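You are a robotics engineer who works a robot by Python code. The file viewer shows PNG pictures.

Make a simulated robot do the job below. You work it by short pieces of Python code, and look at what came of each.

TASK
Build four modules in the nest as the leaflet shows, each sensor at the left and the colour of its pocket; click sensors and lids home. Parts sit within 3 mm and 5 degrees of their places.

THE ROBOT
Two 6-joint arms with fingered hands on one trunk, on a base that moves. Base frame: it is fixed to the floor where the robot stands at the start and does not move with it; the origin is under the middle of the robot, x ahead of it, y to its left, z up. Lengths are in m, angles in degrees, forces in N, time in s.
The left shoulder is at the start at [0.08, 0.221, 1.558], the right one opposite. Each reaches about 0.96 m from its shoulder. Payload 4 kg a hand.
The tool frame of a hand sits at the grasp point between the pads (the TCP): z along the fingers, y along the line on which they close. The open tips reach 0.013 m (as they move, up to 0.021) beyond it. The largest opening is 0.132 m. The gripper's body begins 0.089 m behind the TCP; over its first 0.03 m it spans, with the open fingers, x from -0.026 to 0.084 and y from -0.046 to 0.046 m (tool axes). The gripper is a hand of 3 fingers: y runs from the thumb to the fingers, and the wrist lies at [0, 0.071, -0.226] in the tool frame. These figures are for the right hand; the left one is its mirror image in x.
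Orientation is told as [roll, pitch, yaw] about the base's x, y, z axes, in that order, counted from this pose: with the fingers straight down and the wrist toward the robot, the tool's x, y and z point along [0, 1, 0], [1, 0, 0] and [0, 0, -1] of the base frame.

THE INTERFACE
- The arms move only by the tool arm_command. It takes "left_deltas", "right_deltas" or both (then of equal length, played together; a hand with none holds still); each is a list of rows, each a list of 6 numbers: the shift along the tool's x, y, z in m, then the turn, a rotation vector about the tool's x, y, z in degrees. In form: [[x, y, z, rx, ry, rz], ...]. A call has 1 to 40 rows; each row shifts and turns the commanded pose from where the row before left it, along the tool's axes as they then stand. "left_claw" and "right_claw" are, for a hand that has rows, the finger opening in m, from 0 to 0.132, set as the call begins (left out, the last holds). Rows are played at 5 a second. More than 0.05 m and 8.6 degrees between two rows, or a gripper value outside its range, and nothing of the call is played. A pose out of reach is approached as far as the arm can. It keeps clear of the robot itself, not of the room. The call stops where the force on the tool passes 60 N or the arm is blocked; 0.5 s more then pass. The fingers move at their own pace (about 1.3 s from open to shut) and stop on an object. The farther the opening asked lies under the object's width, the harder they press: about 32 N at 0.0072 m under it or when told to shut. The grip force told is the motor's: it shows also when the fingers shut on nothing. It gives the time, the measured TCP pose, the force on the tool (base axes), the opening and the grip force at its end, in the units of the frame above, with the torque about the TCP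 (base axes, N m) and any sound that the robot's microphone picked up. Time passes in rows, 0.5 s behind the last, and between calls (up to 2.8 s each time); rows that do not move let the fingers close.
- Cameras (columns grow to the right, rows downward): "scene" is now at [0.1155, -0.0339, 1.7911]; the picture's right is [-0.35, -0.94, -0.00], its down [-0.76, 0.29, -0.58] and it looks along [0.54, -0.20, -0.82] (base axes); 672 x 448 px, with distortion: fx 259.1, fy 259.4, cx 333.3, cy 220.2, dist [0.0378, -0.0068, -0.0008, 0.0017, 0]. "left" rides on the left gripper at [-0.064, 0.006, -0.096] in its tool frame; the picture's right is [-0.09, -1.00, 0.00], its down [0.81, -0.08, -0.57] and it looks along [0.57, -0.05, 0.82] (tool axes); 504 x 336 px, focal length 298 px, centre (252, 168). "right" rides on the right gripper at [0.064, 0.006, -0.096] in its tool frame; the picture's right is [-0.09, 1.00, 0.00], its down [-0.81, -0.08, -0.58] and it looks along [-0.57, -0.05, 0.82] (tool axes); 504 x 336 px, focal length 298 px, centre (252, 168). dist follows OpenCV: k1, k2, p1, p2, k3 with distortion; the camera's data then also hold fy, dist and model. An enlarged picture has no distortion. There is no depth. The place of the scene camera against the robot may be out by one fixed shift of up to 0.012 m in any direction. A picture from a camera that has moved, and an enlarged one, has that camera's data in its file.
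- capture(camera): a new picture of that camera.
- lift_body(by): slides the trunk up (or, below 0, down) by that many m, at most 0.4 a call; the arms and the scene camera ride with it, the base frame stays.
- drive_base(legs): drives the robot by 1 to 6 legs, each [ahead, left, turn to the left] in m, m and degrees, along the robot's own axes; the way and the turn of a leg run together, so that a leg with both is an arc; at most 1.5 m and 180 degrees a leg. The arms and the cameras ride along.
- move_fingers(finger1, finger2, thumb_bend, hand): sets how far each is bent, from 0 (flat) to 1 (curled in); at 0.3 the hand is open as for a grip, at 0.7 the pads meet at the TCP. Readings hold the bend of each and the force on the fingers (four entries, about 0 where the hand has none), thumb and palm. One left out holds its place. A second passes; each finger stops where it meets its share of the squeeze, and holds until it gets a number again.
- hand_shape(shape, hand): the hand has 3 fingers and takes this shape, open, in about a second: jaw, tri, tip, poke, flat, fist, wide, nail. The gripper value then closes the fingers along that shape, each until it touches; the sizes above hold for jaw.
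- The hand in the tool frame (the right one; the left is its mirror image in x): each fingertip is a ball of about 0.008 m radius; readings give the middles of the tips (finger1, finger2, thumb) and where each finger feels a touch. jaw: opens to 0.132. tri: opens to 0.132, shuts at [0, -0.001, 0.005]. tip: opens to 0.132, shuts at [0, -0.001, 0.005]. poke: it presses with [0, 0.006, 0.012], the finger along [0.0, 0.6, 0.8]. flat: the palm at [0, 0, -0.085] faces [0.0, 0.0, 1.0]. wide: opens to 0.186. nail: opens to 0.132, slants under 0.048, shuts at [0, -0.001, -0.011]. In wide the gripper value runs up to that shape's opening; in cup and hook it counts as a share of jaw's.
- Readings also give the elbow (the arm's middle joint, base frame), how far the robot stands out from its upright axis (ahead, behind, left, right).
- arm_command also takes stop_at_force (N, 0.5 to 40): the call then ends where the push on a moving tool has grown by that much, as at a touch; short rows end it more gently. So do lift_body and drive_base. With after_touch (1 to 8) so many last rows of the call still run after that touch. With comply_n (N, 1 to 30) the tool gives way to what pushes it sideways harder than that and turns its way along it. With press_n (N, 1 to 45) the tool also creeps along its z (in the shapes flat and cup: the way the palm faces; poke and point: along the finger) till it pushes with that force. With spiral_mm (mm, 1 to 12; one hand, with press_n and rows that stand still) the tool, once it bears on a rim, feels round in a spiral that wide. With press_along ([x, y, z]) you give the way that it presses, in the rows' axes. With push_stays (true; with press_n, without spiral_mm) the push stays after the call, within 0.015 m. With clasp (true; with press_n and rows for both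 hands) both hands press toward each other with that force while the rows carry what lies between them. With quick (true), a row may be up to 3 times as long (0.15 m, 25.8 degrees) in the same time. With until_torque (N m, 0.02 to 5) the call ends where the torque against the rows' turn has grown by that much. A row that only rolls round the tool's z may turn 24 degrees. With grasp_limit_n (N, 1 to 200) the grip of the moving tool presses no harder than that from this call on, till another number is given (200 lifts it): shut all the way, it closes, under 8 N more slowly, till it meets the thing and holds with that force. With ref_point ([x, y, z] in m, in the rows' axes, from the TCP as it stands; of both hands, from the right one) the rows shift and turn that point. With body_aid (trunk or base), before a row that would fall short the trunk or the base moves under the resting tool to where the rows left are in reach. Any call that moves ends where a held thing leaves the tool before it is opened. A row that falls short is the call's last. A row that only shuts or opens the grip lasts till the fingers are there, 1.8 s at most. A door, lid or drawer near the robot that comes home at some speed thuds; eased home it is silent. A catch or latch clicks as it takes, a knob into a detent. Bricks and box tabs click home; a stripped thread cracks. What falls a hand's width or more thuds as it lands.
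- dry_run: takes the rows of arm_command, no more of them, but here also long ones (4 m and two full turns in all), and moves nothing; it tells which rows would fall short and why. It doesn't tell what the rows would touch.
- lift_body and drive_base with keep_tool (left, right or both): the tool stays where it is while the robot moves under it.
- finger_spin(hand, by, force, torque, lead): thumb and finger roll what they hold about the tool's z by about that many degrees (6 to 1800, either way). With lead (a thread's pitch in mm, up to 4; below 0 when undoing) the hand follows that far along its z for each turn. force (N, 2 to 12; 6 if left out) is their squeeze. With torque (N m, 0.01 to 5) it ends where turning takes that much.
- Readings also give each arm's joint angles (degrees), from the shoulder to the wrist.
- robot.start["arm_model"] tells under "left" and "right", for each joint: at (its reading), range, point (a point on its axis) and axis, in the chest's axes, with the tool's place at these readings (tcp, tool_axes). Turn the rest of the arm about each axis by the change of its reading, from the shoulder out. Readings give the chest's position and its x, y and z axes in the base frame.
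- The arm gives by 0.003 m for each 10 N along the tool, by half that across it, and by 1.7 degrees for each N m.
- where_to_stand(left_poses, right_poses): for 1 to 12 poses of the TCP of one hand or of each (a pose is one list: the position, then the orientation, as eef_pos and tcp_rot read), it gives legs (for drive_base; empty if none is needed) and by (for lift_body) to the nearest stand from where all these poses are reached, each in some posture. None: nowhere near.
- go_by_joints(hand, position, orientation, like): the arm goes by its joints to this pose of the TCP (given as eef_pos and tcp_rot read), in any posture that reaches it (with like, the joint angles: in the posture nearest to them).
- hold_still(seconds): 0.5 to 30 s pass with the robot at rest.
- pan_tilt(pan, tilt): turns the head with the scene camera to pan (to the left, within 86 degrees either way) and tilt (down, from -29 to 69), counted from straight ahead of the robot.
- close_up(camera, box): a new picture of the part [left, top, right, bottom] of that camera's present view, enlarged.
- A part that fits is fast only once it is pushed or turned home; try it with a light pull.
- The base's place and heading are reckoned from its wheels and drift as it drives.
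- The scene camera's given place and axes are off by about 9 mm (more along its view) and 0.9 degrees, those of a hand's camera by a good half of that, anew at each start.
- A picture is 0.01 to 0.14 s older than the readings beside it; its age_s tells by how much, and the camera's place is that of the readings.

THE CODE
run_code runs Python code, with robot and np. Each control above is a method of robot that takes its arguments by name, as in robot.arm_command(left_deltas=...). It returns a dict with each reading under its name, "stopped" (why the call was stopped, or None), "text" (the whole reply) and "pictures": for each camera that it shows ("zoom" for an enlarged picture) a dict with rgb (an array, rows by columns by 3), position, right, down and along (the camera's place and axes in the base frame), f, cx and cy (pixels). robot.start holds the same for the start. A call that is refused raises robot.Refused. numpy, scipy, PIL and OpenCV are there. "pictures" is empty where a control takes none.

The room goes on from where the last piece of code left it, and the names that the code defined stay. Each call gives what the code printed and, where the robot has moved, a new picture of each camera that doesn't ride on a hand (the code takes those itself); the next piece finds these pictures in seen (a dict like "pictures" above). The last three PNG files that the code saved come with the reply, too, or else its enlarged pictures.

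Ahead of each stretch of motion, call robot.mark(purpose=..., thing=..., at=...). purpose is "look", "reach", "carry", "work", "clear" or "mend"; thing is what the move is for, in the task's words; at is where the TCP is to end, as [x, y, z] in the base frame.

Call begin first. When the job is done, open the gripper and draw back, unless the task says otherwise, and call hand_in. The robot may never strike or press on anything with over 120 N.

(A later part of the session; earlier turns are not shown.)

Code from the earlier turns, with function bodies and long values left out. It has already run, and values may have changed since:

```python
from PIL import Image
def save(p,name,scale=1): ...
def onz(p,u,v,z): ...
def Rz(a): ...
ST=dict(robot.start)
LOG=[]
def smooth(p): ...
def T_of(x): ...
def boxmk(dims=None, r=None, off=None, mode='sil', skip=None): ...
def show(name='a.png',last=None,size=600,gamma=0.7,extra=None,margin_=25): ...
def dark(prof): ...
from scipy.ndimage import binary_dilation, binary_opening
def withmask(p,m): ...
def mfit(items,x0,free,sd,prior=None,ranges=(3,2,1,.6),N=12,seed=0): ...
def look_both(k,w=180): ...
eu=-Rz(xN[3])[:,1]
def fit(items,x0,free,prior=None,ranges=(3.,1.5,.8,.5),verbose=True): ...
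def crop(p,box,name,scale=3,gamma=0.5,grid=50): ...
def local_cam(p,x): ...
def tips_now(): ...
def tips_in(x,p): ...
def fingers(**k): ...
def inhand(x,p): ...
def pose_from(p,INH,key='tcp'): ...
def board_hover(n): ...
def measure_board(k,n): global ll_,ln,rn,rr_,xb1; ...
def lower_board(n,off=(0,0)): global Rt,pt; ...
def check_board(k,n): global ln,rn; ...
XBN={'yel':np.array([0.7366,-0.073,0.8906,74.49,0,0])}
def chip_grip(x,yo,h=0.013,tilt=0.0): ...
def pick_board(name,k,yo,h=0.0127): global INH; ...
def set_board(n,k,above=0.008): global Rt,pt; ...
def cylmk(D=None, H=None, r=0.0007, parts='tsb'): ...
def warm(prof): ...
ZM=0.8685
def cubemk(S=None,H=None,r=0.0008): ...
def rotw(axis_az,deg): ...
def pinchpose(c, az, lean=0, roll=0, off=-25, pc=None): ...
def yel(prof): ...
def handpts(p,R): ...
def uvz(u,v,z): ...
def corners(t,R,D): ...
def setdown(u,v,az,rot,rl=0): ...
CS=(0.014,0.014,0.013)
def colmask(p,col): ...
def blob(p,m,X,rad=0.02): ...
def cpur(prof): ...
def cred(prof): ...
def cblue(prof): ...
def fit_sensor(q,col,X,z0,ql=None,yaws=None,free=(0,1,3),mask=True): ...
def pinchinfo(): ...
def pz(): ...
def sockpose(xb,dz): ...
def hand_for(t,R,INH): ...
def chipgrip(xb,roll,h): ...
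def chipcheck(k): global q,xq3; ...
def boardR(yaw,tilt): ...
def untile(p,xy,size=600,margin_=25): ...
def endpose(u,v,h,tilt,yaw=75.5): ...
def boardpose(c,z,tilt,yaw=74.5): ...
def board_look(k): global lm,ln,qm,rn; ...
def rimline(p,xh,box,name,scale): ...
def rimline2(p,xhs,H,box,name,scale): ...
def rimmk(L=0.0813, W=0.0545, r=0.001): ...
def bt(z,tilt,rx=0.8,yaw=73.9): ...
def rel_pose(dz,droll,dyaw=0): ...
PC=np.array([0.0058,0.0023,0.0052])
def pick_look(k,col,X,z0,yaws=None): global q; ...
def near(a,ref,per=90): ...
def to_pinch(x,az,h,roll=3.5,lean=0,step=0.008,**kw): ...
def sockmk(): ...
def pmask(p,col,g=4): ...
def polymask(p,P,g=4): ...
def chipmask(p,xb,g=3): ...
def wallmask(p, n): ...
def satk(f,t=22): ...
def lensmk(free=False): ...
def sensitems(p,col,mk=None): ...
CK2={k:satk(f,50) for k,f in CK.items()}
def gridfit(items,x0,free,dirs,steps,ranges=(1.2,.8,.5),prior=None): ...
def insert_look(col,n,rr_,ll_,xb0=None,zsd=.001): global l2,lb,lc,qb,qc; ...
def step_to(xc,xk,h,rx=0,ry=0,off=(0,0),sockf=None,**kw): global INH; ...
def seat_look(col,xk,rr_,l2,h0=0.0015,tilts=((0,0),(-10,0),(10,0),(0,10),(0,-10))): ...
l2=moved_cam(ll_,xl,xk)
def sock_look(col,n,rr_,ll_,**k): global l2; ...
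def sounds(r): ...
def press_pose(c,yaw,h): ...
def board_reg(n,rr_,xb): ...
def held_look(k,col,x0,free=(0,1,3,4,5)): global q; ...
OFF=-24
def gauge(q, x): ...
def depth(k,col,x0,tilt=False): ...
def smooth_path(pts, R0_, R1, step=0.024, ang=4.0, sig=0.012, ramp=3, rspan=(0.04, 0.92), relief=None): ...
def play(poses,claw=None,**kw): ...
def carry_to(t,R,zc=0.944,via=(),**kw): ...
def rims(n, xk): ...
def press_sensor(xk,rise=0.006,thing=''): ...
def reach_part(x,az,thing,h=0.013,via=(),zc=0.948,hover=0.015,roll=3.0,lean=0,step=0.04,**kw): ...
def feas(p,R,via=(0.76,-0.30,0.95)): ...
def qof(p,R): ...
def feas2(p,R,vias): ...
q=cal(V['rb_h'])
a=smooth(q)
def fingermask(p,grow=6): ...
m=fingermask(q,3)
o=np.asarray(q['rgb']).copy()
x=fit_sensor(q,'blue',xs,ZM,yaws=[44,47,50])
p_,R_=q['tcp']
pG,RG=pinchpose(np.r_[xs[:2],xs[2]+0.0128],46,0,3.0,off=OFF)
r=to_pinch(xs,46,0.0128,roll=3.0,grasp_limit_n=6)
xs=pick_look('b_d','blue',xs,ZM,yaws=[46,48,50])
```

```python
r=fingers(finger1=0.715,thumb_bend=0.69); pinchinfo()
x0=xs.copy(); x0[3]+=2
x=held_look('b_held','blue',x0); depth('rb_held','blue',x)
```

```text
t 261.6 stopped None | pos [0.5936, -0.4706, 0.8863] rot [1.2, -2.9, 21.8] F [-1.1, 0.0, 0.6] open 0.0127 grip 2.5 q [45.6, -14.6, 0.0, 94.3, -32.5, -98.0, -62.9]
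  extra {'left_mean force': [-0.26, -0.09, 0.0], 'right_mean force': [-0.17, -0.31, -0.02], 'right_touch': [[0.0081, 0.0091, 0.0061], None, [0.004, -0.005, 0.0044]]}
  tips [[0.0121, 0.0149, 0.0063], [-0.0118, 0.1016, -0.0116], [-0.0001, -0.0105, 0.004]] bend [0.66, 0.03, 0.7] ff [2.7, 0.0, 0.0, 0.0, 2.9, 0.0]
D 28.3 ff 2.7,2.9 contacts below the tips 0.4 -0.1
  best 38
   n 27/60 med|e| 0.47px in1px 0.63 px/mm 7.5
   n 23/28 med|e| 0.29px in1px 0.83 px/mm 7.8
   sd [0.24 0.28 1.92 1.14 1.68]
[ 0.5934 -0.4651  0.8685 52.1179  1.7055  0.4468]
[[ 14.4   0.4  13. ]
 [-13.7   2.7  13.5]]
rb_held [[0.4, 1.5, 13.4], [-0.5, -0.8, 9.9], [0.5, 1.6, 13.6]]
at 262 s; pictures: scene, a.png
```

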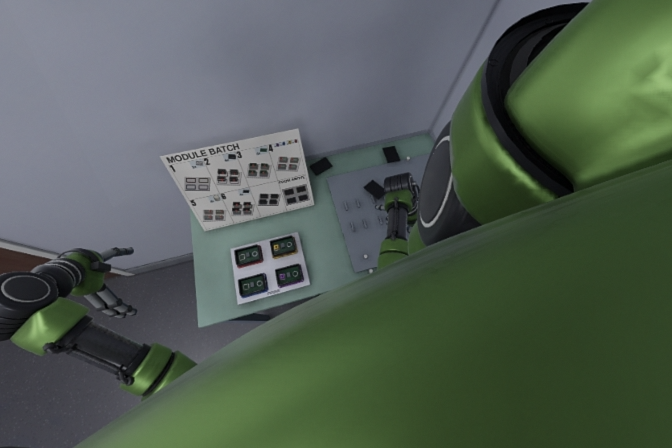

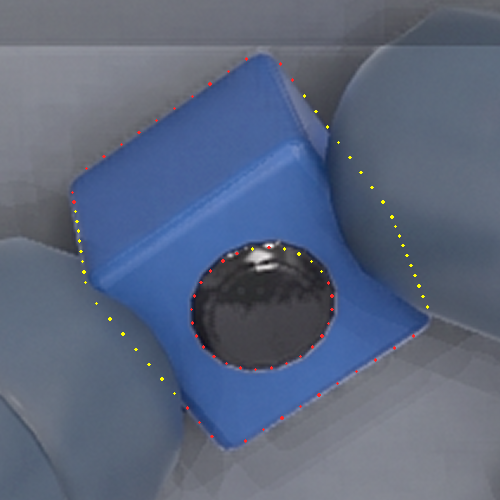

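```python
for L in LOG[-42:]:
    print(round(L['time_s'],1),np.round(L['right_eef_pos'],4),L['right_tcp_rot'],L.get('right_bend'),L.get('right_finger forces'))
```

```text
199.3 [ 0.735  -0.0798  0.9349] [-0.9, -11.9, 67.7] [0.68, 0.68, 0.67] [1.9, 0.9, 0.0, 0.0, 2.5, 0.0]
200.6 [ 0.7349 -0.0758  0.9292] [-1.3, -10.6, 66.6] [0.68, 0.68, 0.67] [1.7, 0.8, 0.0, 0.0, 2.5, 0.0]
202.8 [ 0.7347 -0.0744  0.9093] [-2.0, -6.1, 66.6] [0.68, 0.68, 0.67] [2.1, 1.7, 0.1, 0.1, 3.6, 0.0]
205.1 [ 0.7354 -0.0754  0.9405] [-2.1, -11.2, 74.9] [0.65, 0.65, 0.64] [0.1, 0.0, 0.0, 0.1, 0.0, 0.0]
206.5 [ 0.735  -0.0752  0.941 ] [-2.1, -11.2, 74.9] [0.63, 0.54, 0.64] [0.0, 0.0, 0.0, 0.0, 0.0, 0.0]
209.3 [ 0.7277 -0.2374  0.8927] [1.6, -3.2, 135.9] [0.63, 0.03, 0.64] [0.1, 0.0, 0.0, 0.0, 0.1, 0.1]
210.3 [ 0.7252 -0.2378  0.8807] [1.3, -3.4, 137.3] [0.63, 0.03, 0.64] [0.0, 0.1, 0.1, 0.0, 0.0, 0.1]
211.6 [ 0.7253 -0.2378  0.881 ] [1.2, -3.5, 137.4] [0.66, 0.03, 0.69] [3.1, 0.0, 0.0, 0.0, 2.8, 0.0]
215.3 [ 0.7486 -0.0467  0.9174] [0.8, -4.8, 134.5] [0.66, 0.03, 0.69] [2.4, 0.1, 0.0, 0.0, 2.9, 0.0]
216.1 [ 0.7482 -0.051   0.9139] [1.1, -6.9, 132.7] [0.66, 0.03, 0.69] [2.4, 0.0, 0.0, 0.0, 2.9, 0.0]
217.7 [ 0.7463 -0.0517  0.9122] [1.1, -6.8, 132.7] [0.69, 0.03, 0.69] [1.0, 0.0, 0.0, 0.1, 4.1, 0.0]
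218.9 [ 0.7477 -0.0517  0.9178] [1.1, -6.9, 132.7] [0.69, 0.03, 0.69] [0.6, 0.0, 0.0, 0.1, 0.6, 0.0]
220.2 [ 0.7466 -0.0503  0.9116] [0.7, -6.9, 135.5] [0.69, 0.03, 0.68] [1.7, 0.0, 0.1, 0.0, 3.0, 0.0]
220.9 [ 0.7454 -0.0493  0.9131] [0.7, -6.9, 135.5] [0.69, 0.03, 0.68] [1.5, 0.1, 0.0, 0.0, 1.4, 0.0]
222.1 [ 0.7452 -0.049   0.9135] [0.7, -6.9, 135.5] [0.69, 0.03, 0.66] [0.0, 0.0, 0.0, 0.0, 1.5, 0.0]
223.2 [ 0.7463 -0.048   0.9205] [0.7, -6.9, 135.5] [0.69, 0.03, 0.66] [0.0, 0.0, 0.0, 0.1, 0.0, 0.0]
224.3 [ 0.7464 -0.0479  0.9203] [0.7, -6.9, 135.5] [0.71, 0.03, 0.71] [0.1, 0.1, 0.0, 0.0, 0.1, 0.0]
226.4 [ 0.7465 -0.0457  0.9162] [0.1, -2.0, 135.6] [0.71, 0.03, 0.7] [0.1, 0.0, 0.1, 0.0, 5.5, 0.0]
228.0 [ 0.7459 -0.0511  0.9386] [0.1, -2.3, 135.5] [0.71, 0.03, 0.71] [0.1, 0.1, 0.0, 0.0, 0.0, 0.1]
228.8 [ 0.746  -0.0511  0.9387] [0.1, -2.3, 135.5] [0.63, 0.03, 0.64] [0.0, 0.0, 0.0, 0.1, 0.1, 0.1]
231.7 [ 0.6257 -0.3042  0.9007] [1.6, -2.9, 68.4] [0.63, 0.03, 0.64] [0.0, 0.0, 0.0, 0.0, 0.0, 0.1]
232.5 [ 0.6242 -0.3037  0.8894] [1.4, -2.2, 67.8] [0.63, 0.03, 0.64] [0.0, 0.0, 0.0, 0.0, 0.1, 0.0]
232.8 [ 0.6244 -0.3041  0.8891] [1.4, -2.2, 67.8] [0.63, 0.03, 0.64] [0.1, 0.1, 0.1, 0.0, 0.1, 0.1]
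234.2 [ 0.6241 -0.304   0.8866] [1.4, -2.2, 67.8] [0.66, 0.03, 0.69] [2.0, 0.0, 0.0, 0.0, 2.0, 0.0]
235.7 [ 0.6261 -0.2911  0.9221] [1.3, -2.3, 76.0] [0.68, 0.03, 0.69] [0.0, 0.0, 0.1, 0.0, 0.1, 0.1]
237.0 [ 0.626  -0.2912  0.9222] [1.2, -2.0, 76.0] [0.64, 0.03, 0.64] [0.1, 0.1, 0.0, 0.0, 0.1, 0.1]
238.5 [ 0.6285 -0.3003  0.8847] [1.3, -3.0, 76.8] [0.63, 0.03, 0.64] [0.0, 0.0, 0.1, 0.1, 0.0, 0.0]
239.2 [ 0.6282 -0.3012  0.8856] [1.3, -3.0, 76.9] [0.63, 0.03, 0.64] [0.0, 0.0, 0.0, 0.0, 0.0, 0.0]
240.6 [ 0.628  -0.3011  0.8856] [1.2, -3.0, 76.7] [0.66, 0.03, 0.69] [3.2, 0.0, 0.1, 0.0, 3.1, 0.0]
245.1 [ 0.646  -0.0204  0.9194] [1.3, -3.1, 134.1] [0.66, 0.03, 0.7] [3.7, 0.0, 0.0, 0.0, 3.7, 0.1]
245.8 [ 0.6496 -0.0214  0.9166] [2.1, -4.0, 133.5] [0.66, 0.03, 0.68] [1.8, 0.0, 0.0, 0.0, 2.5, 0.1]
246.5 [ 0.6486 -0.0213  0.9151] [2.2, -4.1, 134.9] [0.66, 0.03, 0.68] [2.2, 0.0, 0.1, 0.0, 2.2, 0.0]
247.5 [ 0.6483 -0.0212  0.9147] [2.3, -4.1, 135.0] [0.65, 0.03, 0.68] [0.6, 0.0, 0.1, 0.0, 1.0, 0.0]
248.8 [ 0.6482 -0.0219  0.9165] [2.4, -4.2, 139.3] [0.65, 0.03, 0.66] [1.2, 0.0, 0.0, 0.0, 1.7, 0.0]
249.8 [ 0.6473 -0.0226  0.9221] [2.3, -4.1, 139.4] [0.65, 0.03, 0.66] [3.9, 0.0, 0.1, 0.1, 4.0, 0.0]
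250.6 [ 0.6474 -0.0223  0.9223] [2.3, -4.1, 139.4] [0.72, 0.03, 0.71] [0.0, 0.0, 0.0, 0.0, 0.0, 0.0]
252.8 [ 0.6489 -0.0194  0.9135] [0.0, -2.3, 139.5] [0.71, 0.03, 0.72] [0.1, 0.1, 0.0, 0.0, 5.4, 0.0]
253.9 [ 0.6472 -0.0236  0.9417] [-0.1, -2.6, 139.6] [0.72, 0.03, 0.71] [0.0, 0.0, 0.0, 0.0, 0.0, 0.0]
254.8 [ 0.6475 -0.0231  0.9417] [-0.1, -2.6, 139.6] [0.63, 0.03, 0.64] [0.1, 0.0, 0.0, 0.1, 0.0, 0.1]
259.5 [ 0.5926 -0.4729  0.8983] [1.2, -3.1, 23.5] [0.63, 0.03, 0.64] [0.1, 0.0, 0.0, 0.0, 0.0, 0.0]
260.3 [ 0.5937 -0.4709  0.8862] [1.1, -2.9, 21.8] [0.63, 0.03, 0.64] [0.1, 0.0, 0.0, 0.0, 0.1, 0.0]
261.6 [ 0.5936 -0.4706  0.8863] [1.2, -2.9, 21.8] [0.66, 0.03, 0.7] [2.7, 0.0, 0.0, 0.0, 2.9, 0.0]
at 262 s; pictures: none, as the robot has not moved
```

```python
xh=np.r_[x[:3],x[3]-90,0,0]; INH=inhand(xh,q)
ts,Rs=sockpose(XBN['blue'],0.0145)
pt,Rt=hand_for(ts,Rs,INH)
robot.mark(purpose='carry',thing='blue sensor',at=[float(a) for a in pt])
r=carry_to(ts,Rs,via=[(0.665,-0.39),(0.685,-0.22)]); print(r and r['stopped']); pinchinfo()
```

```text
target [0.6808 0.0975 0.9215] [  1.1  -2.8 132.5] 17(j5,el68)
rows 35 ik ((np.float64(4.1), 5, 14), array([-60.,  14.,   0.,  68., -34., -98., -69.]))
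t 269.7 stopped None | pos [0.6819, 0.097, 0.9217] rot [1.3, -2.6, 132.4] F [0.7, 0.5, 0.0] open 0.0126 grip 3.0 q [-60.2, 13.9, 0.0, 69.0, -34.1, -98.3, -68.6]
  extra {'right_touch': [[0.0081, 0.0092, 0.0064], None, [0.0034, -0.0037, 0.0048]], "right joints allow a turn about the tool's z of": [40.0, -90.0]}
  tips [[0.0121, 0.0149, 0.0063], [-0.0118, 0.1016, -0.0116], [-0.0002, -0.0101, 0.0039]] ff [2.9, 0.0, 0.1, 0.0, 2.9, 0.1]
None
D 28.0 ff 2.9,2.9 contacts below the tips 0.7 0.3
at 270 s; pictures: scene
```

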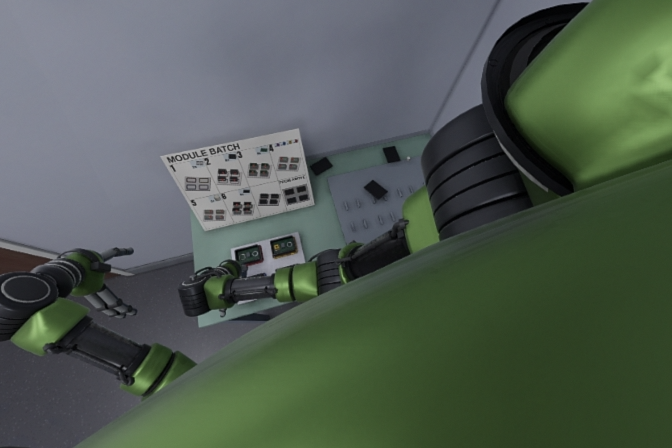

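```python
rr_,ll_=look_both('b_i1',108); xk,xc,x1=insert_look('blue','blue',rr_,ll_); save(ll_,'b.png')
```

```text
best 82
   n 35/56 med|e| 0.51px in1px 0.83 px/mm 6.6
   n 34/42 med|e| 1.55px in1px 0.18 px/mm 7.5
   n 47/48 med|e| 0.33px in1px 0.94 px/mm 8.0
   sd [0.11 0.08 0.4  0.19]
   n 36/56 med|e| 0.42px in1px 0.83 px/mm 6.6
   sd [0.23 0.12 0.58]
board [ 0.6679  0.0752  0.8882 72.8961  0.      0.    ] socket alone [-0.08  0.    0.  ] 0.01
   n 22/48 med|e| 0.10px in1px 1.00 px/mm 6.0
   sd [0.14 0.18]
left sees it at [-2.77 -1.72  0.  ]
  best 31
   n 18/60 med|e| 0.99px in1px 0.50 px/mm 7.5
   n 27/28 med|e| 0.49px in1px 0.70 px/mm 7.8
   sd [0.29 0.43 2.68 1.36 2.02]
   n 28/28 med|e| 0.48px in1px 0.79 px/mm 6.7
   sd [0.14 0.18]
expected (array([ 0.82, -1.07, 15.69]), array([-0.3,  0.2,  0. ])) right only (array([ 1.92, -0.81, 15.69]), array([-2.5, -0.7, -2.1])) both (array([ 1.49, -0.64, 16.47]), array([-2.5, -0.7, -2.1])) miss [-0.05 -0.26  0.03]
at 270 s; pictures: a.png, b.png
```

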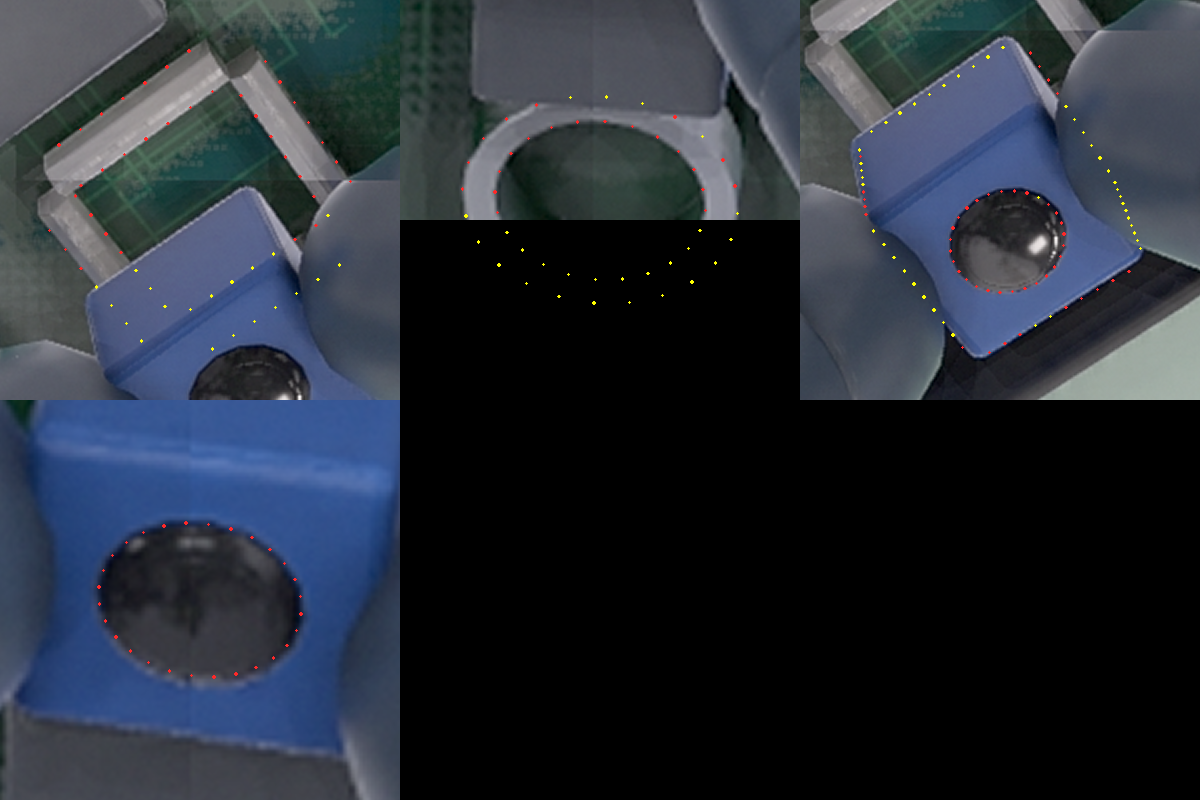

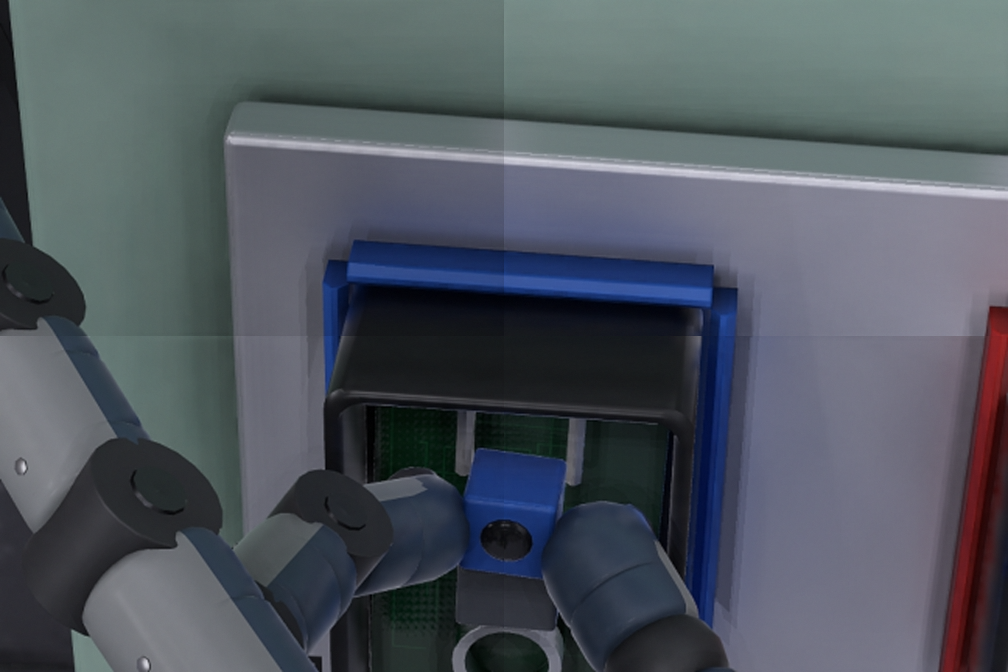

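```python
def cblue2(prof): return 150*(prof[...,2]-np.maximum(prof[...,0],prof[...,1]))/(prof.max(-1)+15)
CK2['blue']=satk(cblue2,45)
a=smooth(rr_); 
def fingermask(p,grow=6):
    a=smooth(p); r,g,b=a[...,0],a[...,1],a[...,2]
    m=(b>1.15*r+2)&(b>=g)&(g>r)&(r>0.48*b)&(g>0.72*b)
    return binary_dilation(binary_opening(m,iterations=4),iterations=grow)
m=fingermask(rr_,2); o=np.asarray(rr_['rgb']).copy(); o[m]=o[m]//2+np.array([100,0,0],np.uint8); Image.fromarray(o[200:600,600:1100]).resize((750,600)).save('b.png')
xk,xc,x1=insert_look('blue','blue',rr_,ll_)
```

```text
best 81
   n 35/56 med|e| 0.42px in1px 0.83 px/mm 6.6
   n 30/42 med|e| 1.53px in1px 0.13 px/mm 7.5
   n 47/48 med|e| 0.31px in1px 0.94 px/mm 8.0
   sd [0.11 0.08 0.4  0.2 ]
   n 36/56 med|e| 0.42px in1px 0.83 px/mm 6.6
   sd [0.23 0.12 0.59]
board [ 0.6679  0.0752  0.8882 72.9151  0.      0.    ] socket alone [-0.08 -0.01  0.  ] -0.01
   n 20/48 med|e| 0.08px in1px 1.00 px/mm 6.0
   sd [0.14 0.2 ]
left sees it at [-2.82 -1.72  0.  ]
  best 37
   n 26/60 med|e| 0.66px in1px 0.73 px/mm 7.5
   n 25/28 med|e| 0.60px in1px 0.68 px/mm 7.8
   sd [0.26 0.2  2.18 1.32 1.03]
   n 28/28 med|e| 0.22px in1px 1.00 px/mm 6.7
   sd [0.14 0.16]
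expected (array([ 0.81, -1.07, 15.72]), array([-0.3,  0.2,  0. ])) right only (array([ 1.07, -0.58, 15.72]), array([ 1.1, -0.6,  0.9])) both (array([ 0.74, -0.45, 16.31]), array([ 1.1, -0.6,  0.9])) miss [-0.03 -0.13  0.01]
at 270 s; pictures: b.png, a.png
```

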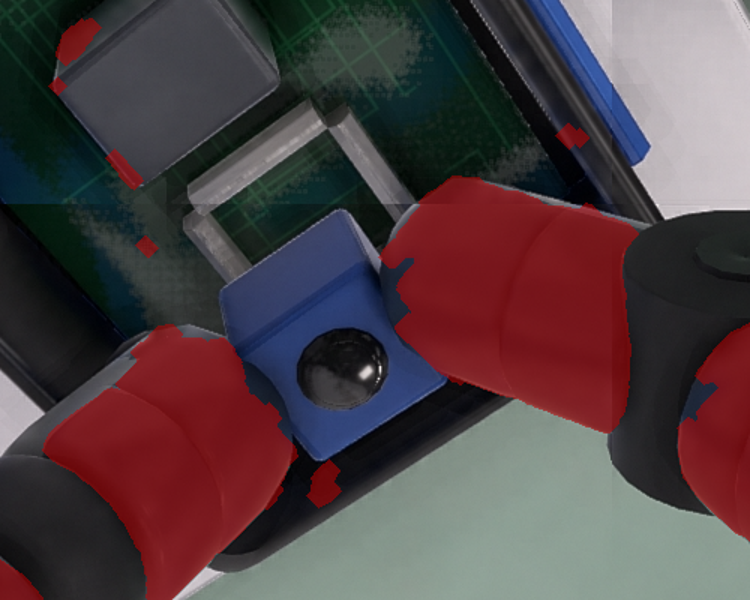

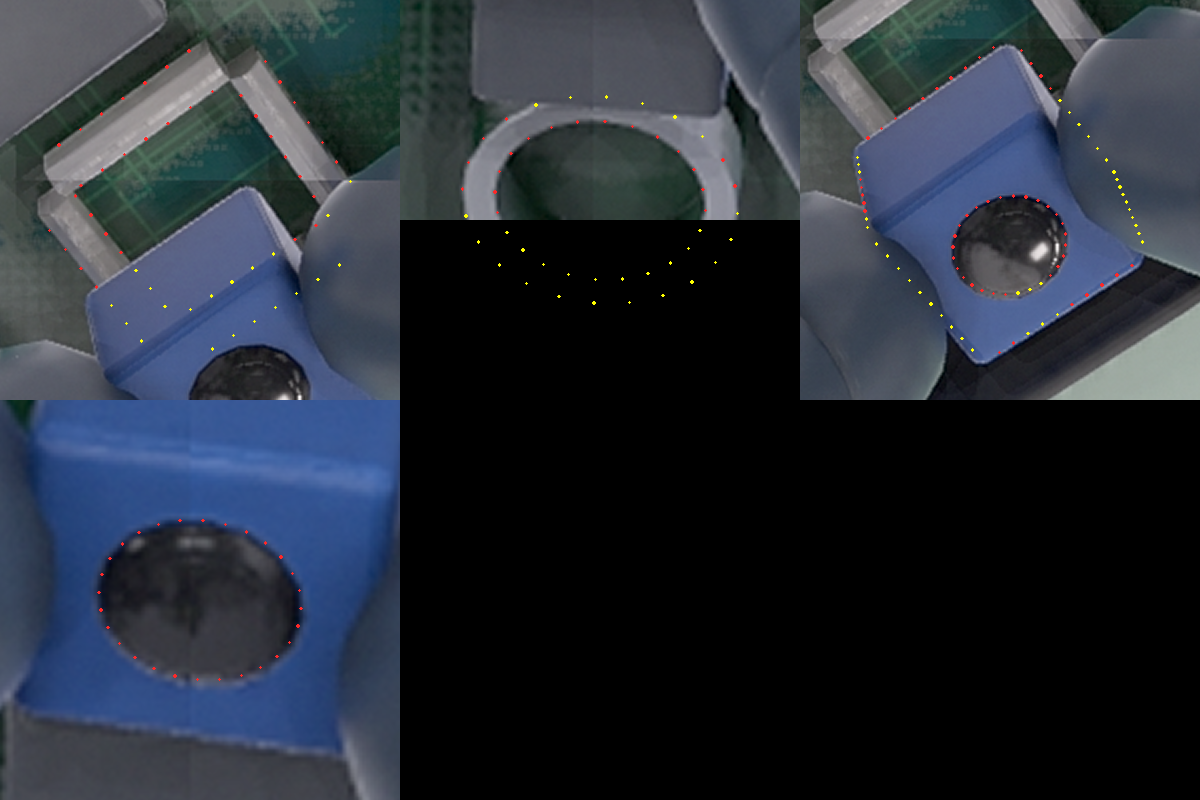

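```python
def sf(dy): return lambda xk,h:(sockpose(xk,h)[0],Rz(xk[3]+dy))
r=step_to(xc,xk,0.0112,rx=0,ry=1.0,off=(-0.0008,0.0009),sockf=sf(3.0),grasp_limit_n=2.5); print(r['stopped']); pinchinfo()
rr_,ll_=look_both('b_i2',120); xk,xc,x1=insert_look('blue','blue',rr_,ll_); save(ll_,'b.png')
```

```text
t 270.6 stopped None | pos [0.6802, 0.0961, 0.916] rot [1.5, -3.1, 134.3] F [-0.3, 1.3, 0.2] open 0.0137 grip 1.7 q [-60.2, 13.5, 0.0, 68.9, -34.0, -96.7, -70.1]
  extra {'right_touch': [[0.0077, 0.0089, 0.006], None, [0.004, -0.0055, 0.0056]], "right joints allow a turn about the tool's z of": [50.0, -90.0]}
  tips [[0.0128, 0.014, 0.0055], [-0.0118, 0.1016, -0.0116], [0.0, -0.0113, 0.0042]] ff [1.5, 0.0, 0.1, 0.1, 1.5, 0.0]
None
D 28.4 ff 1.5,1.5 contacts below the tips 0.8 1.1
  best 77
   n 27/56 med|e| 0.49px in1px 0.70 px/mm 6.7
   n 24/42 med|e| 1.52px in1px 0.17 px/mm 7.6
   n 48/48 med|e| 0.30px in1px 1.00 px/mm 8.2
   sd [0.11 0.09 0.39 0.23]
   n 27/56 med|e| 0.47px in1px 0.85 px/mm 6.7
   sd [0.24 0.13 0.62]
board [ 0.6682  0.0747  0.8884 72.969   0.      0.    ] socket alone [-0.08 -0.04  0.  ] 0.03
   n 35/48 med|e| 0.28px in1px 1.00 px/mm 5.4
   sd [0.12 0.15]
left sees it at [-3.01 -0.35  0.  ]
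  best 27
   n 32/60 med|e| 0.64px in1px 0.69 px/mm 7.5
   n 28/28 med|e| 0.61px in1px 0.82 px/mm 7.9
   sd [0.28 0.17 1.81 1.36 1.  ]
   n 28/28 med|e| 0.16px in1px 0.96 px/mm 6.0
   sd [0.13 0.15]
expected (array([-1.  ,  0.97, 11.84]), array([ 3.1, -0.2,  0.9])) right only (array([-1.9 , -0.86, 11.84]), array([-1.4, -1.3,  1.2])) both (array([-1.85, -0.87, 11.75]), array([-1.4, -1.3,  1.2])) miss [ 0.    0.01 -0.  ]
at 271 s; pictures: scene, a.png, b.png
```

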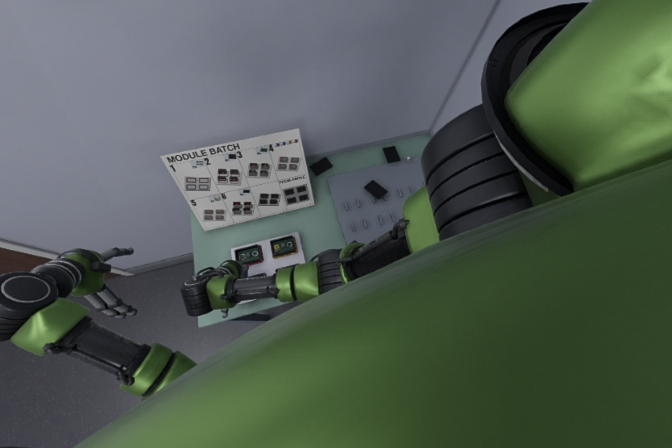

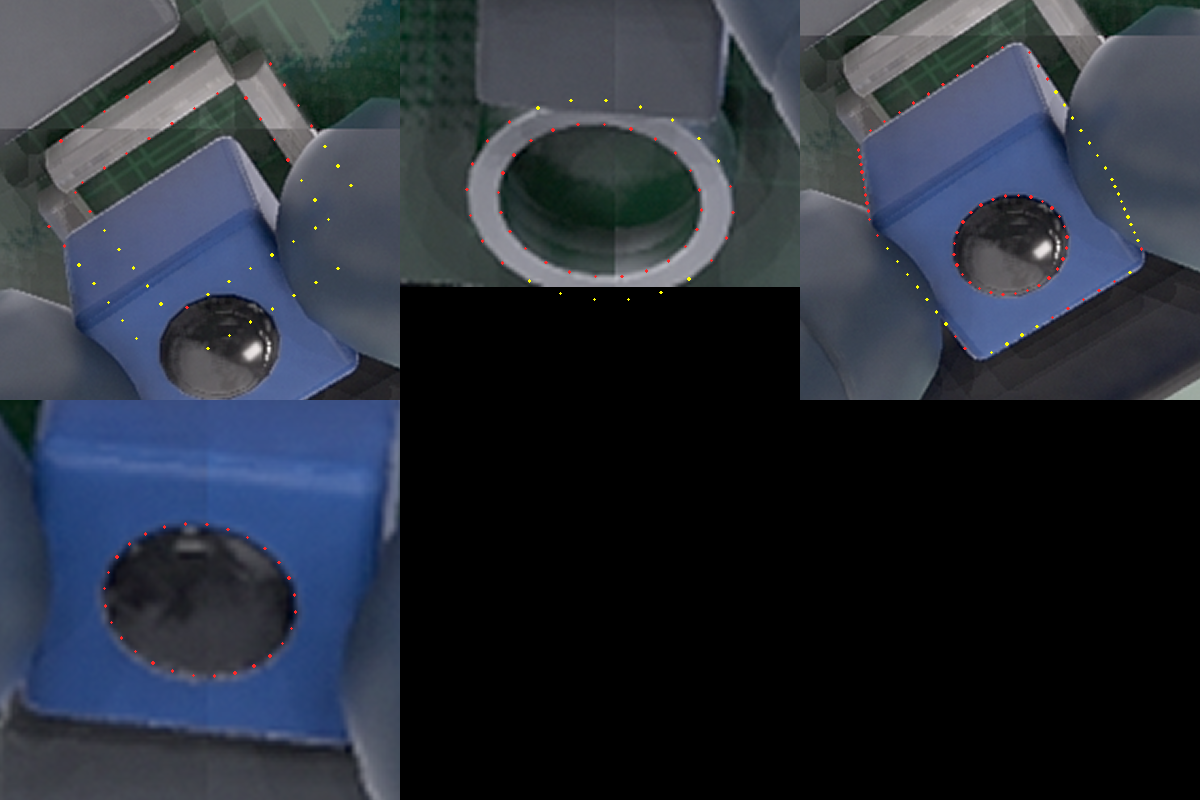

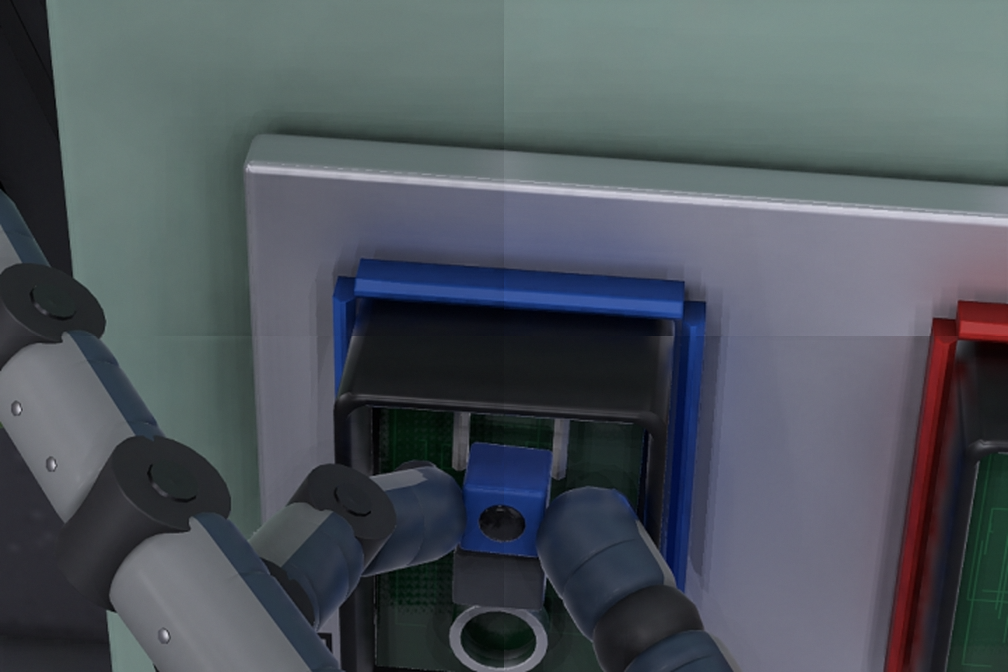

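```python
def cube_both(col,xc,xk,tilt=2.0):
    lm=withmask(l2,fingermask(l2,3)); qc=withmask(rr_,fingermask(rr_,3))
    its=[(qc,boxmk(CS,0.0008),CK2[col]),(qc,lensmk(),dark),(lm,boxmk(CS,0.0008),CK2[col]),(lm,lensmk(),dark)]
    x=mfit(its,xc,[0,1,2,3,4,5],{3:2,4:1,5:1},prior={4:(0,tilt),5:(0,tilt)},N=6,ranges=(1,.6,.4)); ts,Rs=sockpose(xk,0)
    print('both',np.round((x[:3]-ts)@Rs*1000,2),np.round(np.r_[x[3]-xk[3],x[4:6]],1)); show('a.png',size=500)
    xl=fit(its[2:],x,[0,1,3],ranges=(.6,.4),verbose=False); print('left alone yaw',xl[3]-xk[3],fit.sd); return x
xc2=cube_both('blue',xc,xk)
crop(ll_,(420,380,620,620),'b.png',4) if False else Image.fromarray(np.asarray(ll_['rgb'])[380:620,400:640]).resize((960,960),Image.BICUBIC).save('b.png')
```

```text
best 97
   n 28/60 med|e| 1.17px in1px 0.39 px/mm 7.5
   n 28/28 med|e| 0.53px in1px 0.96 px/mm 7.9
   n 36/60 med|e| 0.63px in1px 0.72 px/mm 5.9
   n 25/28 med|e| 0.19px in1px 1.00 px/mm 6.0
   sd [0.14 0.17 0.11 0.97 0.64 0.88]
both [-1.51 -0.95 11.75] [ 1.2 -1.6 -0.1]
left alone yaw 1.1640856207704786 [0.0882 0.1034 1.3635]
at 271 s; pictures: a.png, b.png
```

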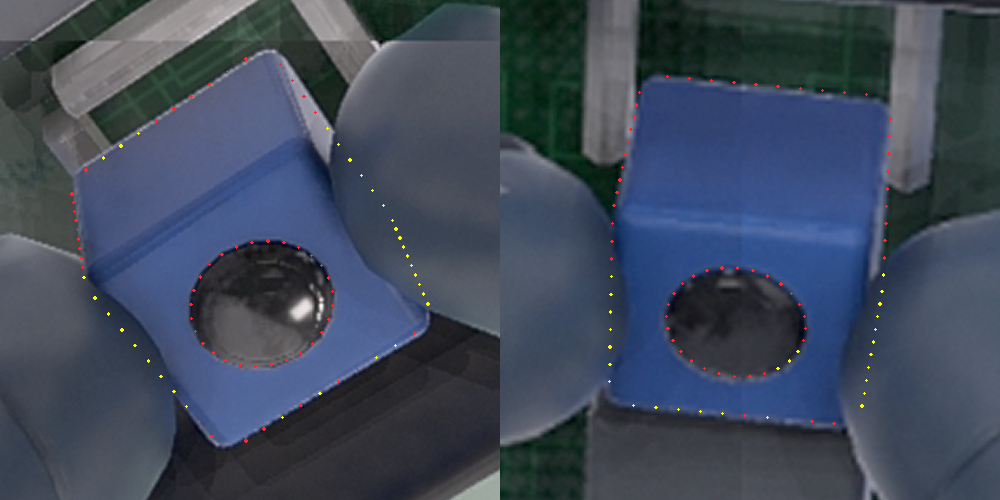

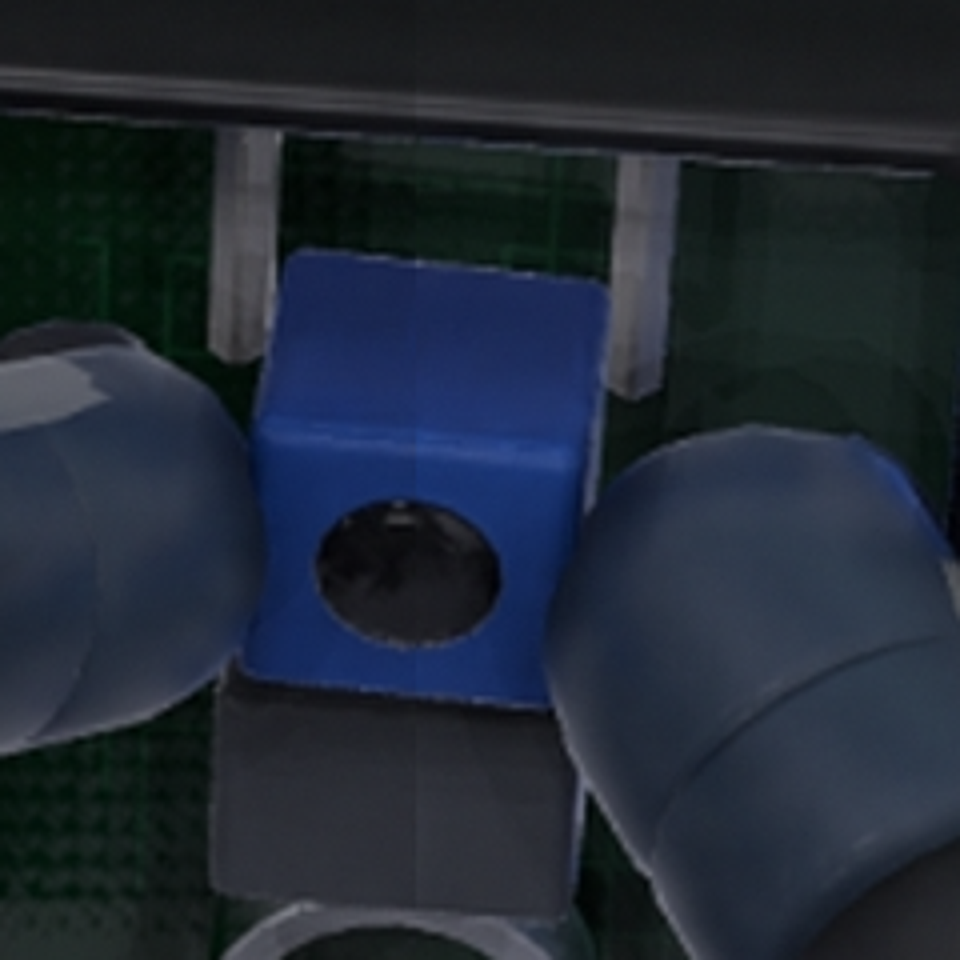

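```python
xm=(xc+xc2)/2
r=step_to(xm,xk,0.0108,rx=0,ry=0.8,off=(-0.0008,-0.0002),sockf=sf(2.3)); print(r['stopped']); pinchinfo()
rr_,ll_=look_both('b_i3',120); xk,xc,x1=insert_look('blue','blue',rr_,ll_); xc2=cube_both('blue',xc,xk)
```

```text
t 271.4 stopped None | pos [0.6799, 0.0984, 0.9154] rot [2.6, -4.4, 136.3] F [0.0, -0.2, 0.4] open 0.0137 grip 1.3 q [-59.7, 13.8, 0.0, 68.4, -33.2, -95.4, -72.8]
  extra {'right_touch': [[0.0081, 0.0075, 0.006], None, [0.0047, -0.0061, 0.0048]], "right joints allow a turn about the tool's z of": [60.0, -90.0]}
  tips [[0.0128, 0.014, 0.0055], [-0.0118, 0.1016, -0.0116], [0.0, -0.0113, 0.0042]] ff [1.6, 0.0, 0.0, 0.1, 1.6, 0.0]
None
D 28.4 ff 1.6,1.6 contacts below the tips 0.9 0.3
  best 82
   n 29/56 med|e| 0.36px in1px 0.90 px/mm 6.8
   n 32/42 med|e| 1.68px in1px 0.09 px/mm 7.7
   n 48/48 med|e| 0.34px in1px 1.00 px/mm 8.3
   sd [0.1  0.09 0.38 0.21]
   n 28/56 med|e| 0.44px in1px 0.93 px/mm 6.8
   sd [0.23 0.13 0.63]
board [ 0.669   0.0743  0.889  73.0057  0.      0.    ] socket alone [-0.05 -0.02  0.  ] 0.02
   n 37/48 med|e| 0.28px in1px 1.00 px/mm 5.4
   sd [0.12 0.15]
left sees it at [-2.19 -0.05  0.  ]
  best 39
   n 26/60 med|e| 0.90px in1px 0.50 px/mm 7.5
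   n 28/28 med|e| 0.65px in1px 0.82 px/mm 7.9
   sd [0.29 0.21 1.93 1.34 1.13]
   n 28/28 med|e| 0.10px in1px 1.00 px/mm 6.0
   sd [0.13 0.15]
expected (array([-0.97, -0.06, 10.53]), array([2.1, 0.1, 0.8])) right only (array([-0.99, -0.07, 10.53]), array([-1.5, -0.2,  0.9])) both (array([-1.  , -0.07, 10.55]), array([-1.5, -0.2,  0.9])) miss [ 0.    0.03 -0.  ]
  best 94
   n 26/60 med|e| 1.29px in1px 0.27 px/mm 7.5
   n 28/28 med|e| 0.61px in1px 1.00 px/mm 7.9
   n 34/60 med|e| 0.51px in1px 0.79 px/mm 5.9
   n 28/28 med|e| 0.28px in1px 1.00 px/mm 6.0
   sd [0.14 0.18 0.11 1.03 0.68 0.91]
both [-0.67 -0.14 10.61] [ 3.3 -0.4 -0.3]
left alone yaw 3.476269465940092 [0.0823 0.0994 1.2729]
at 271 s; pictures: scene, a.png
```

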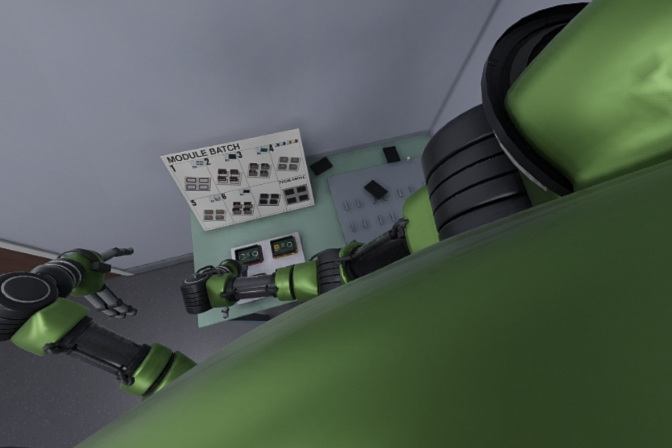

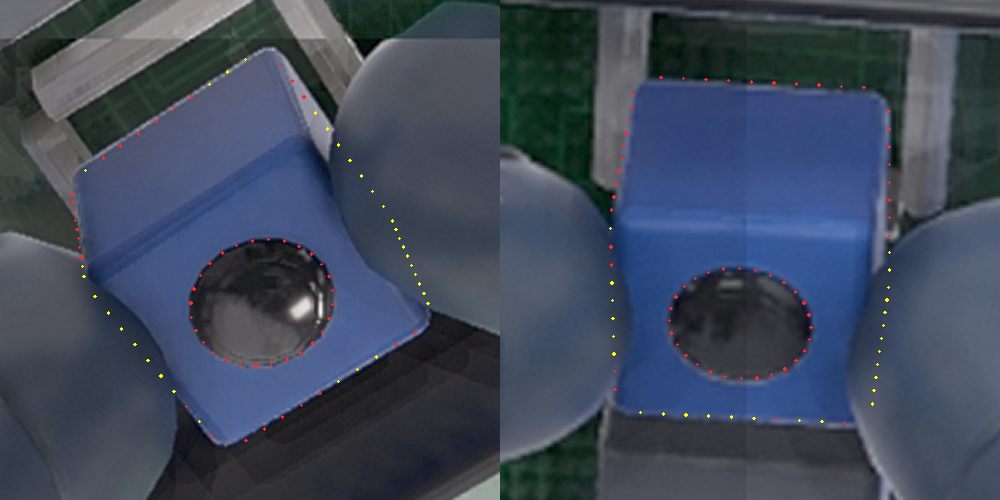

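```python
print(ST['right_bend'])
r=fingers(finger1=0.646,thumb_bend=0.669); print(sounds(r))
rr_,ll_=look_both('b_i4',120); save(ll_,'b.png'); Image.fromarray(np.asarray(rr_['rgb'])[200:620,560:1100]).resize((1080,840),Image.BICUBIC).save('c.png')
```

```text
[0.66, 0.03, 0.69]
t 272.4 stopped None | pos [0.6802, 0.0987, 0.9159] rot [2.6, -4.2, 136.5] F [-0.5, 0.7, -0.9] open 0.0168 grip 0.8 q [-59.6, 13.9, 0.0, 68.4, -33.3, -95.4, -72.8]
  extra {'left_mean force': [0.2, -0.07, -0.06], 'right_mean force': [-0.36, -0.25, -0.15], 'right_touch': [None, None, [-0.0039, -0.0221, 0.0064]]}
  tips [[0.0118, 0.016, 0.0063], [-0.0118, 0.1016, -0.0116], [-0.0002, -0.0132, 0.0034]] bend [0.65, 0.03, 0.68] ff [0.0, 0.0, 0.0, 0.0, 0.4, 0.0]
[]
at 272 s; pictures: scene, b.png, c.png
```

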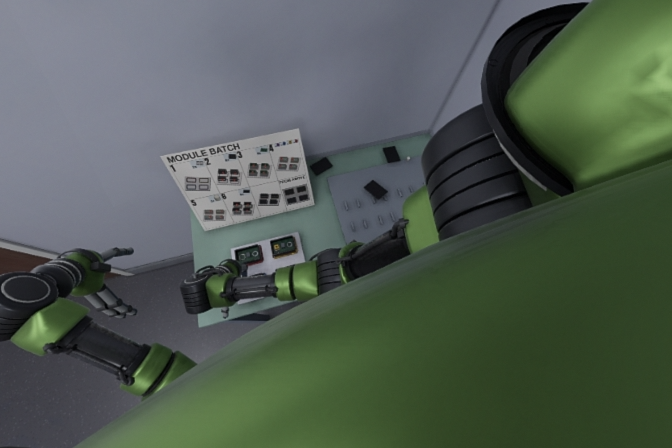

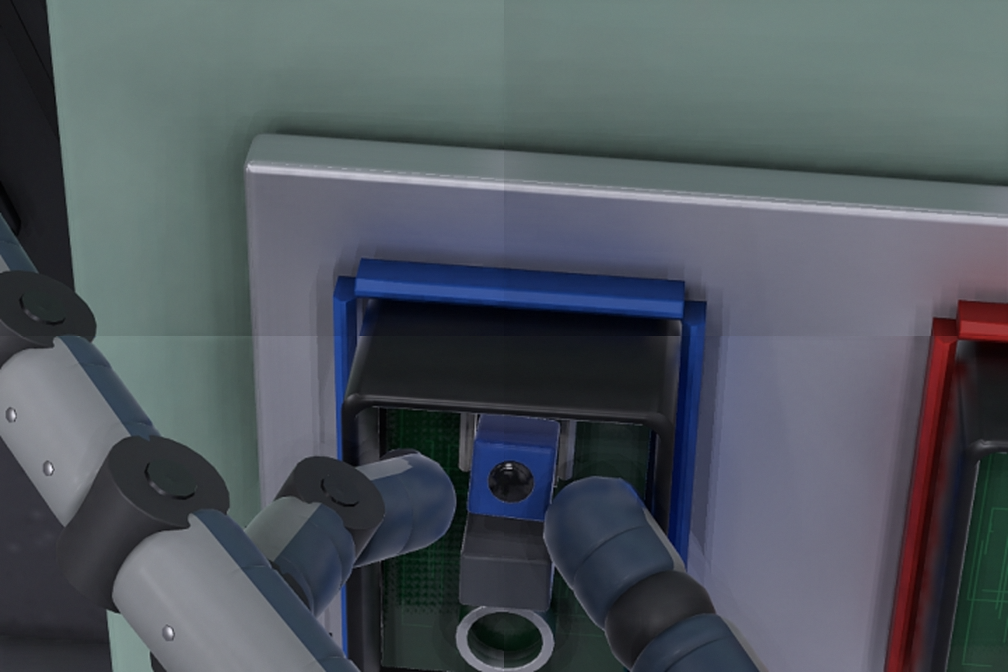

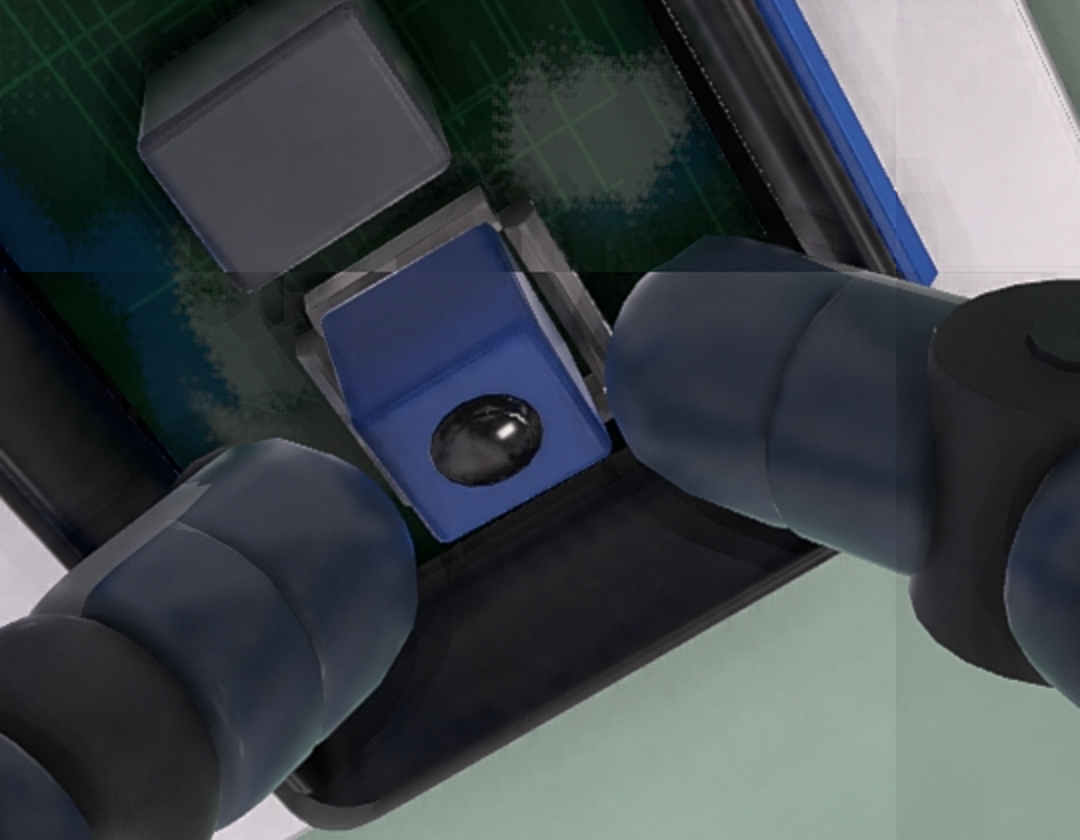

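```python
XBN['blue']=np.r_[xk[:2]+eu*0 if False else xk[:2],XBN['blue'][2],xk[3],XBN['blue'][4:]]
XBN['blue'][:2]+=eu[:2]*0.0012
xb,xq=sock_look('blue','blue',rr_,ll_)
```

```text
  best 86
   n 28/56 med|e| 0.16px in1px 0.96 px/mm 6.7
   n 29/42 med|e| 1.66px in1px 0.28 px/mm 7.7
   n 48/48 med|e| 0.30px in1px 0.98 px/mm 8.3
   sd [0.09 0.09 0.39 0.18]
   n 36/48 med|e| 0.33px in1px 1.00 px/mm 5.4
   sd [0.12 0.16]
board [ 0.6697  0.0739  0.889  72.9978  0.      0.    ] left sees it at [-2.1   0.19  0.  ]
   n 54/60 med|e| 0.75px in1px 0.57 px/mm 7.1
   n 28/28 med|e| 0.58px in1px 0.61 px/mm 7.4
   n 28/28 med|e| 0.28px in1px 1.00 px/mm 5.9
   n 45/60 med|e| 0.66px in1px 0.53 px/mm 5.8
   sd [0.12 0.15 0.12 0.72 0.66 0.94]
in socket [-3.26  0.2   3.07] [-0.6  0.7 14.5]
tips [[  0.   16.7  24. ]
 [ -2.2 -14.9  24.1]]
bottom corners [[-10.1, -6.7, 4.7], [-9.9, 7.3, 4.9], [3.4, -6.9, 1.2], [3.6, 7.1, 1.4]]
at 272 s; pictures: a.png
```

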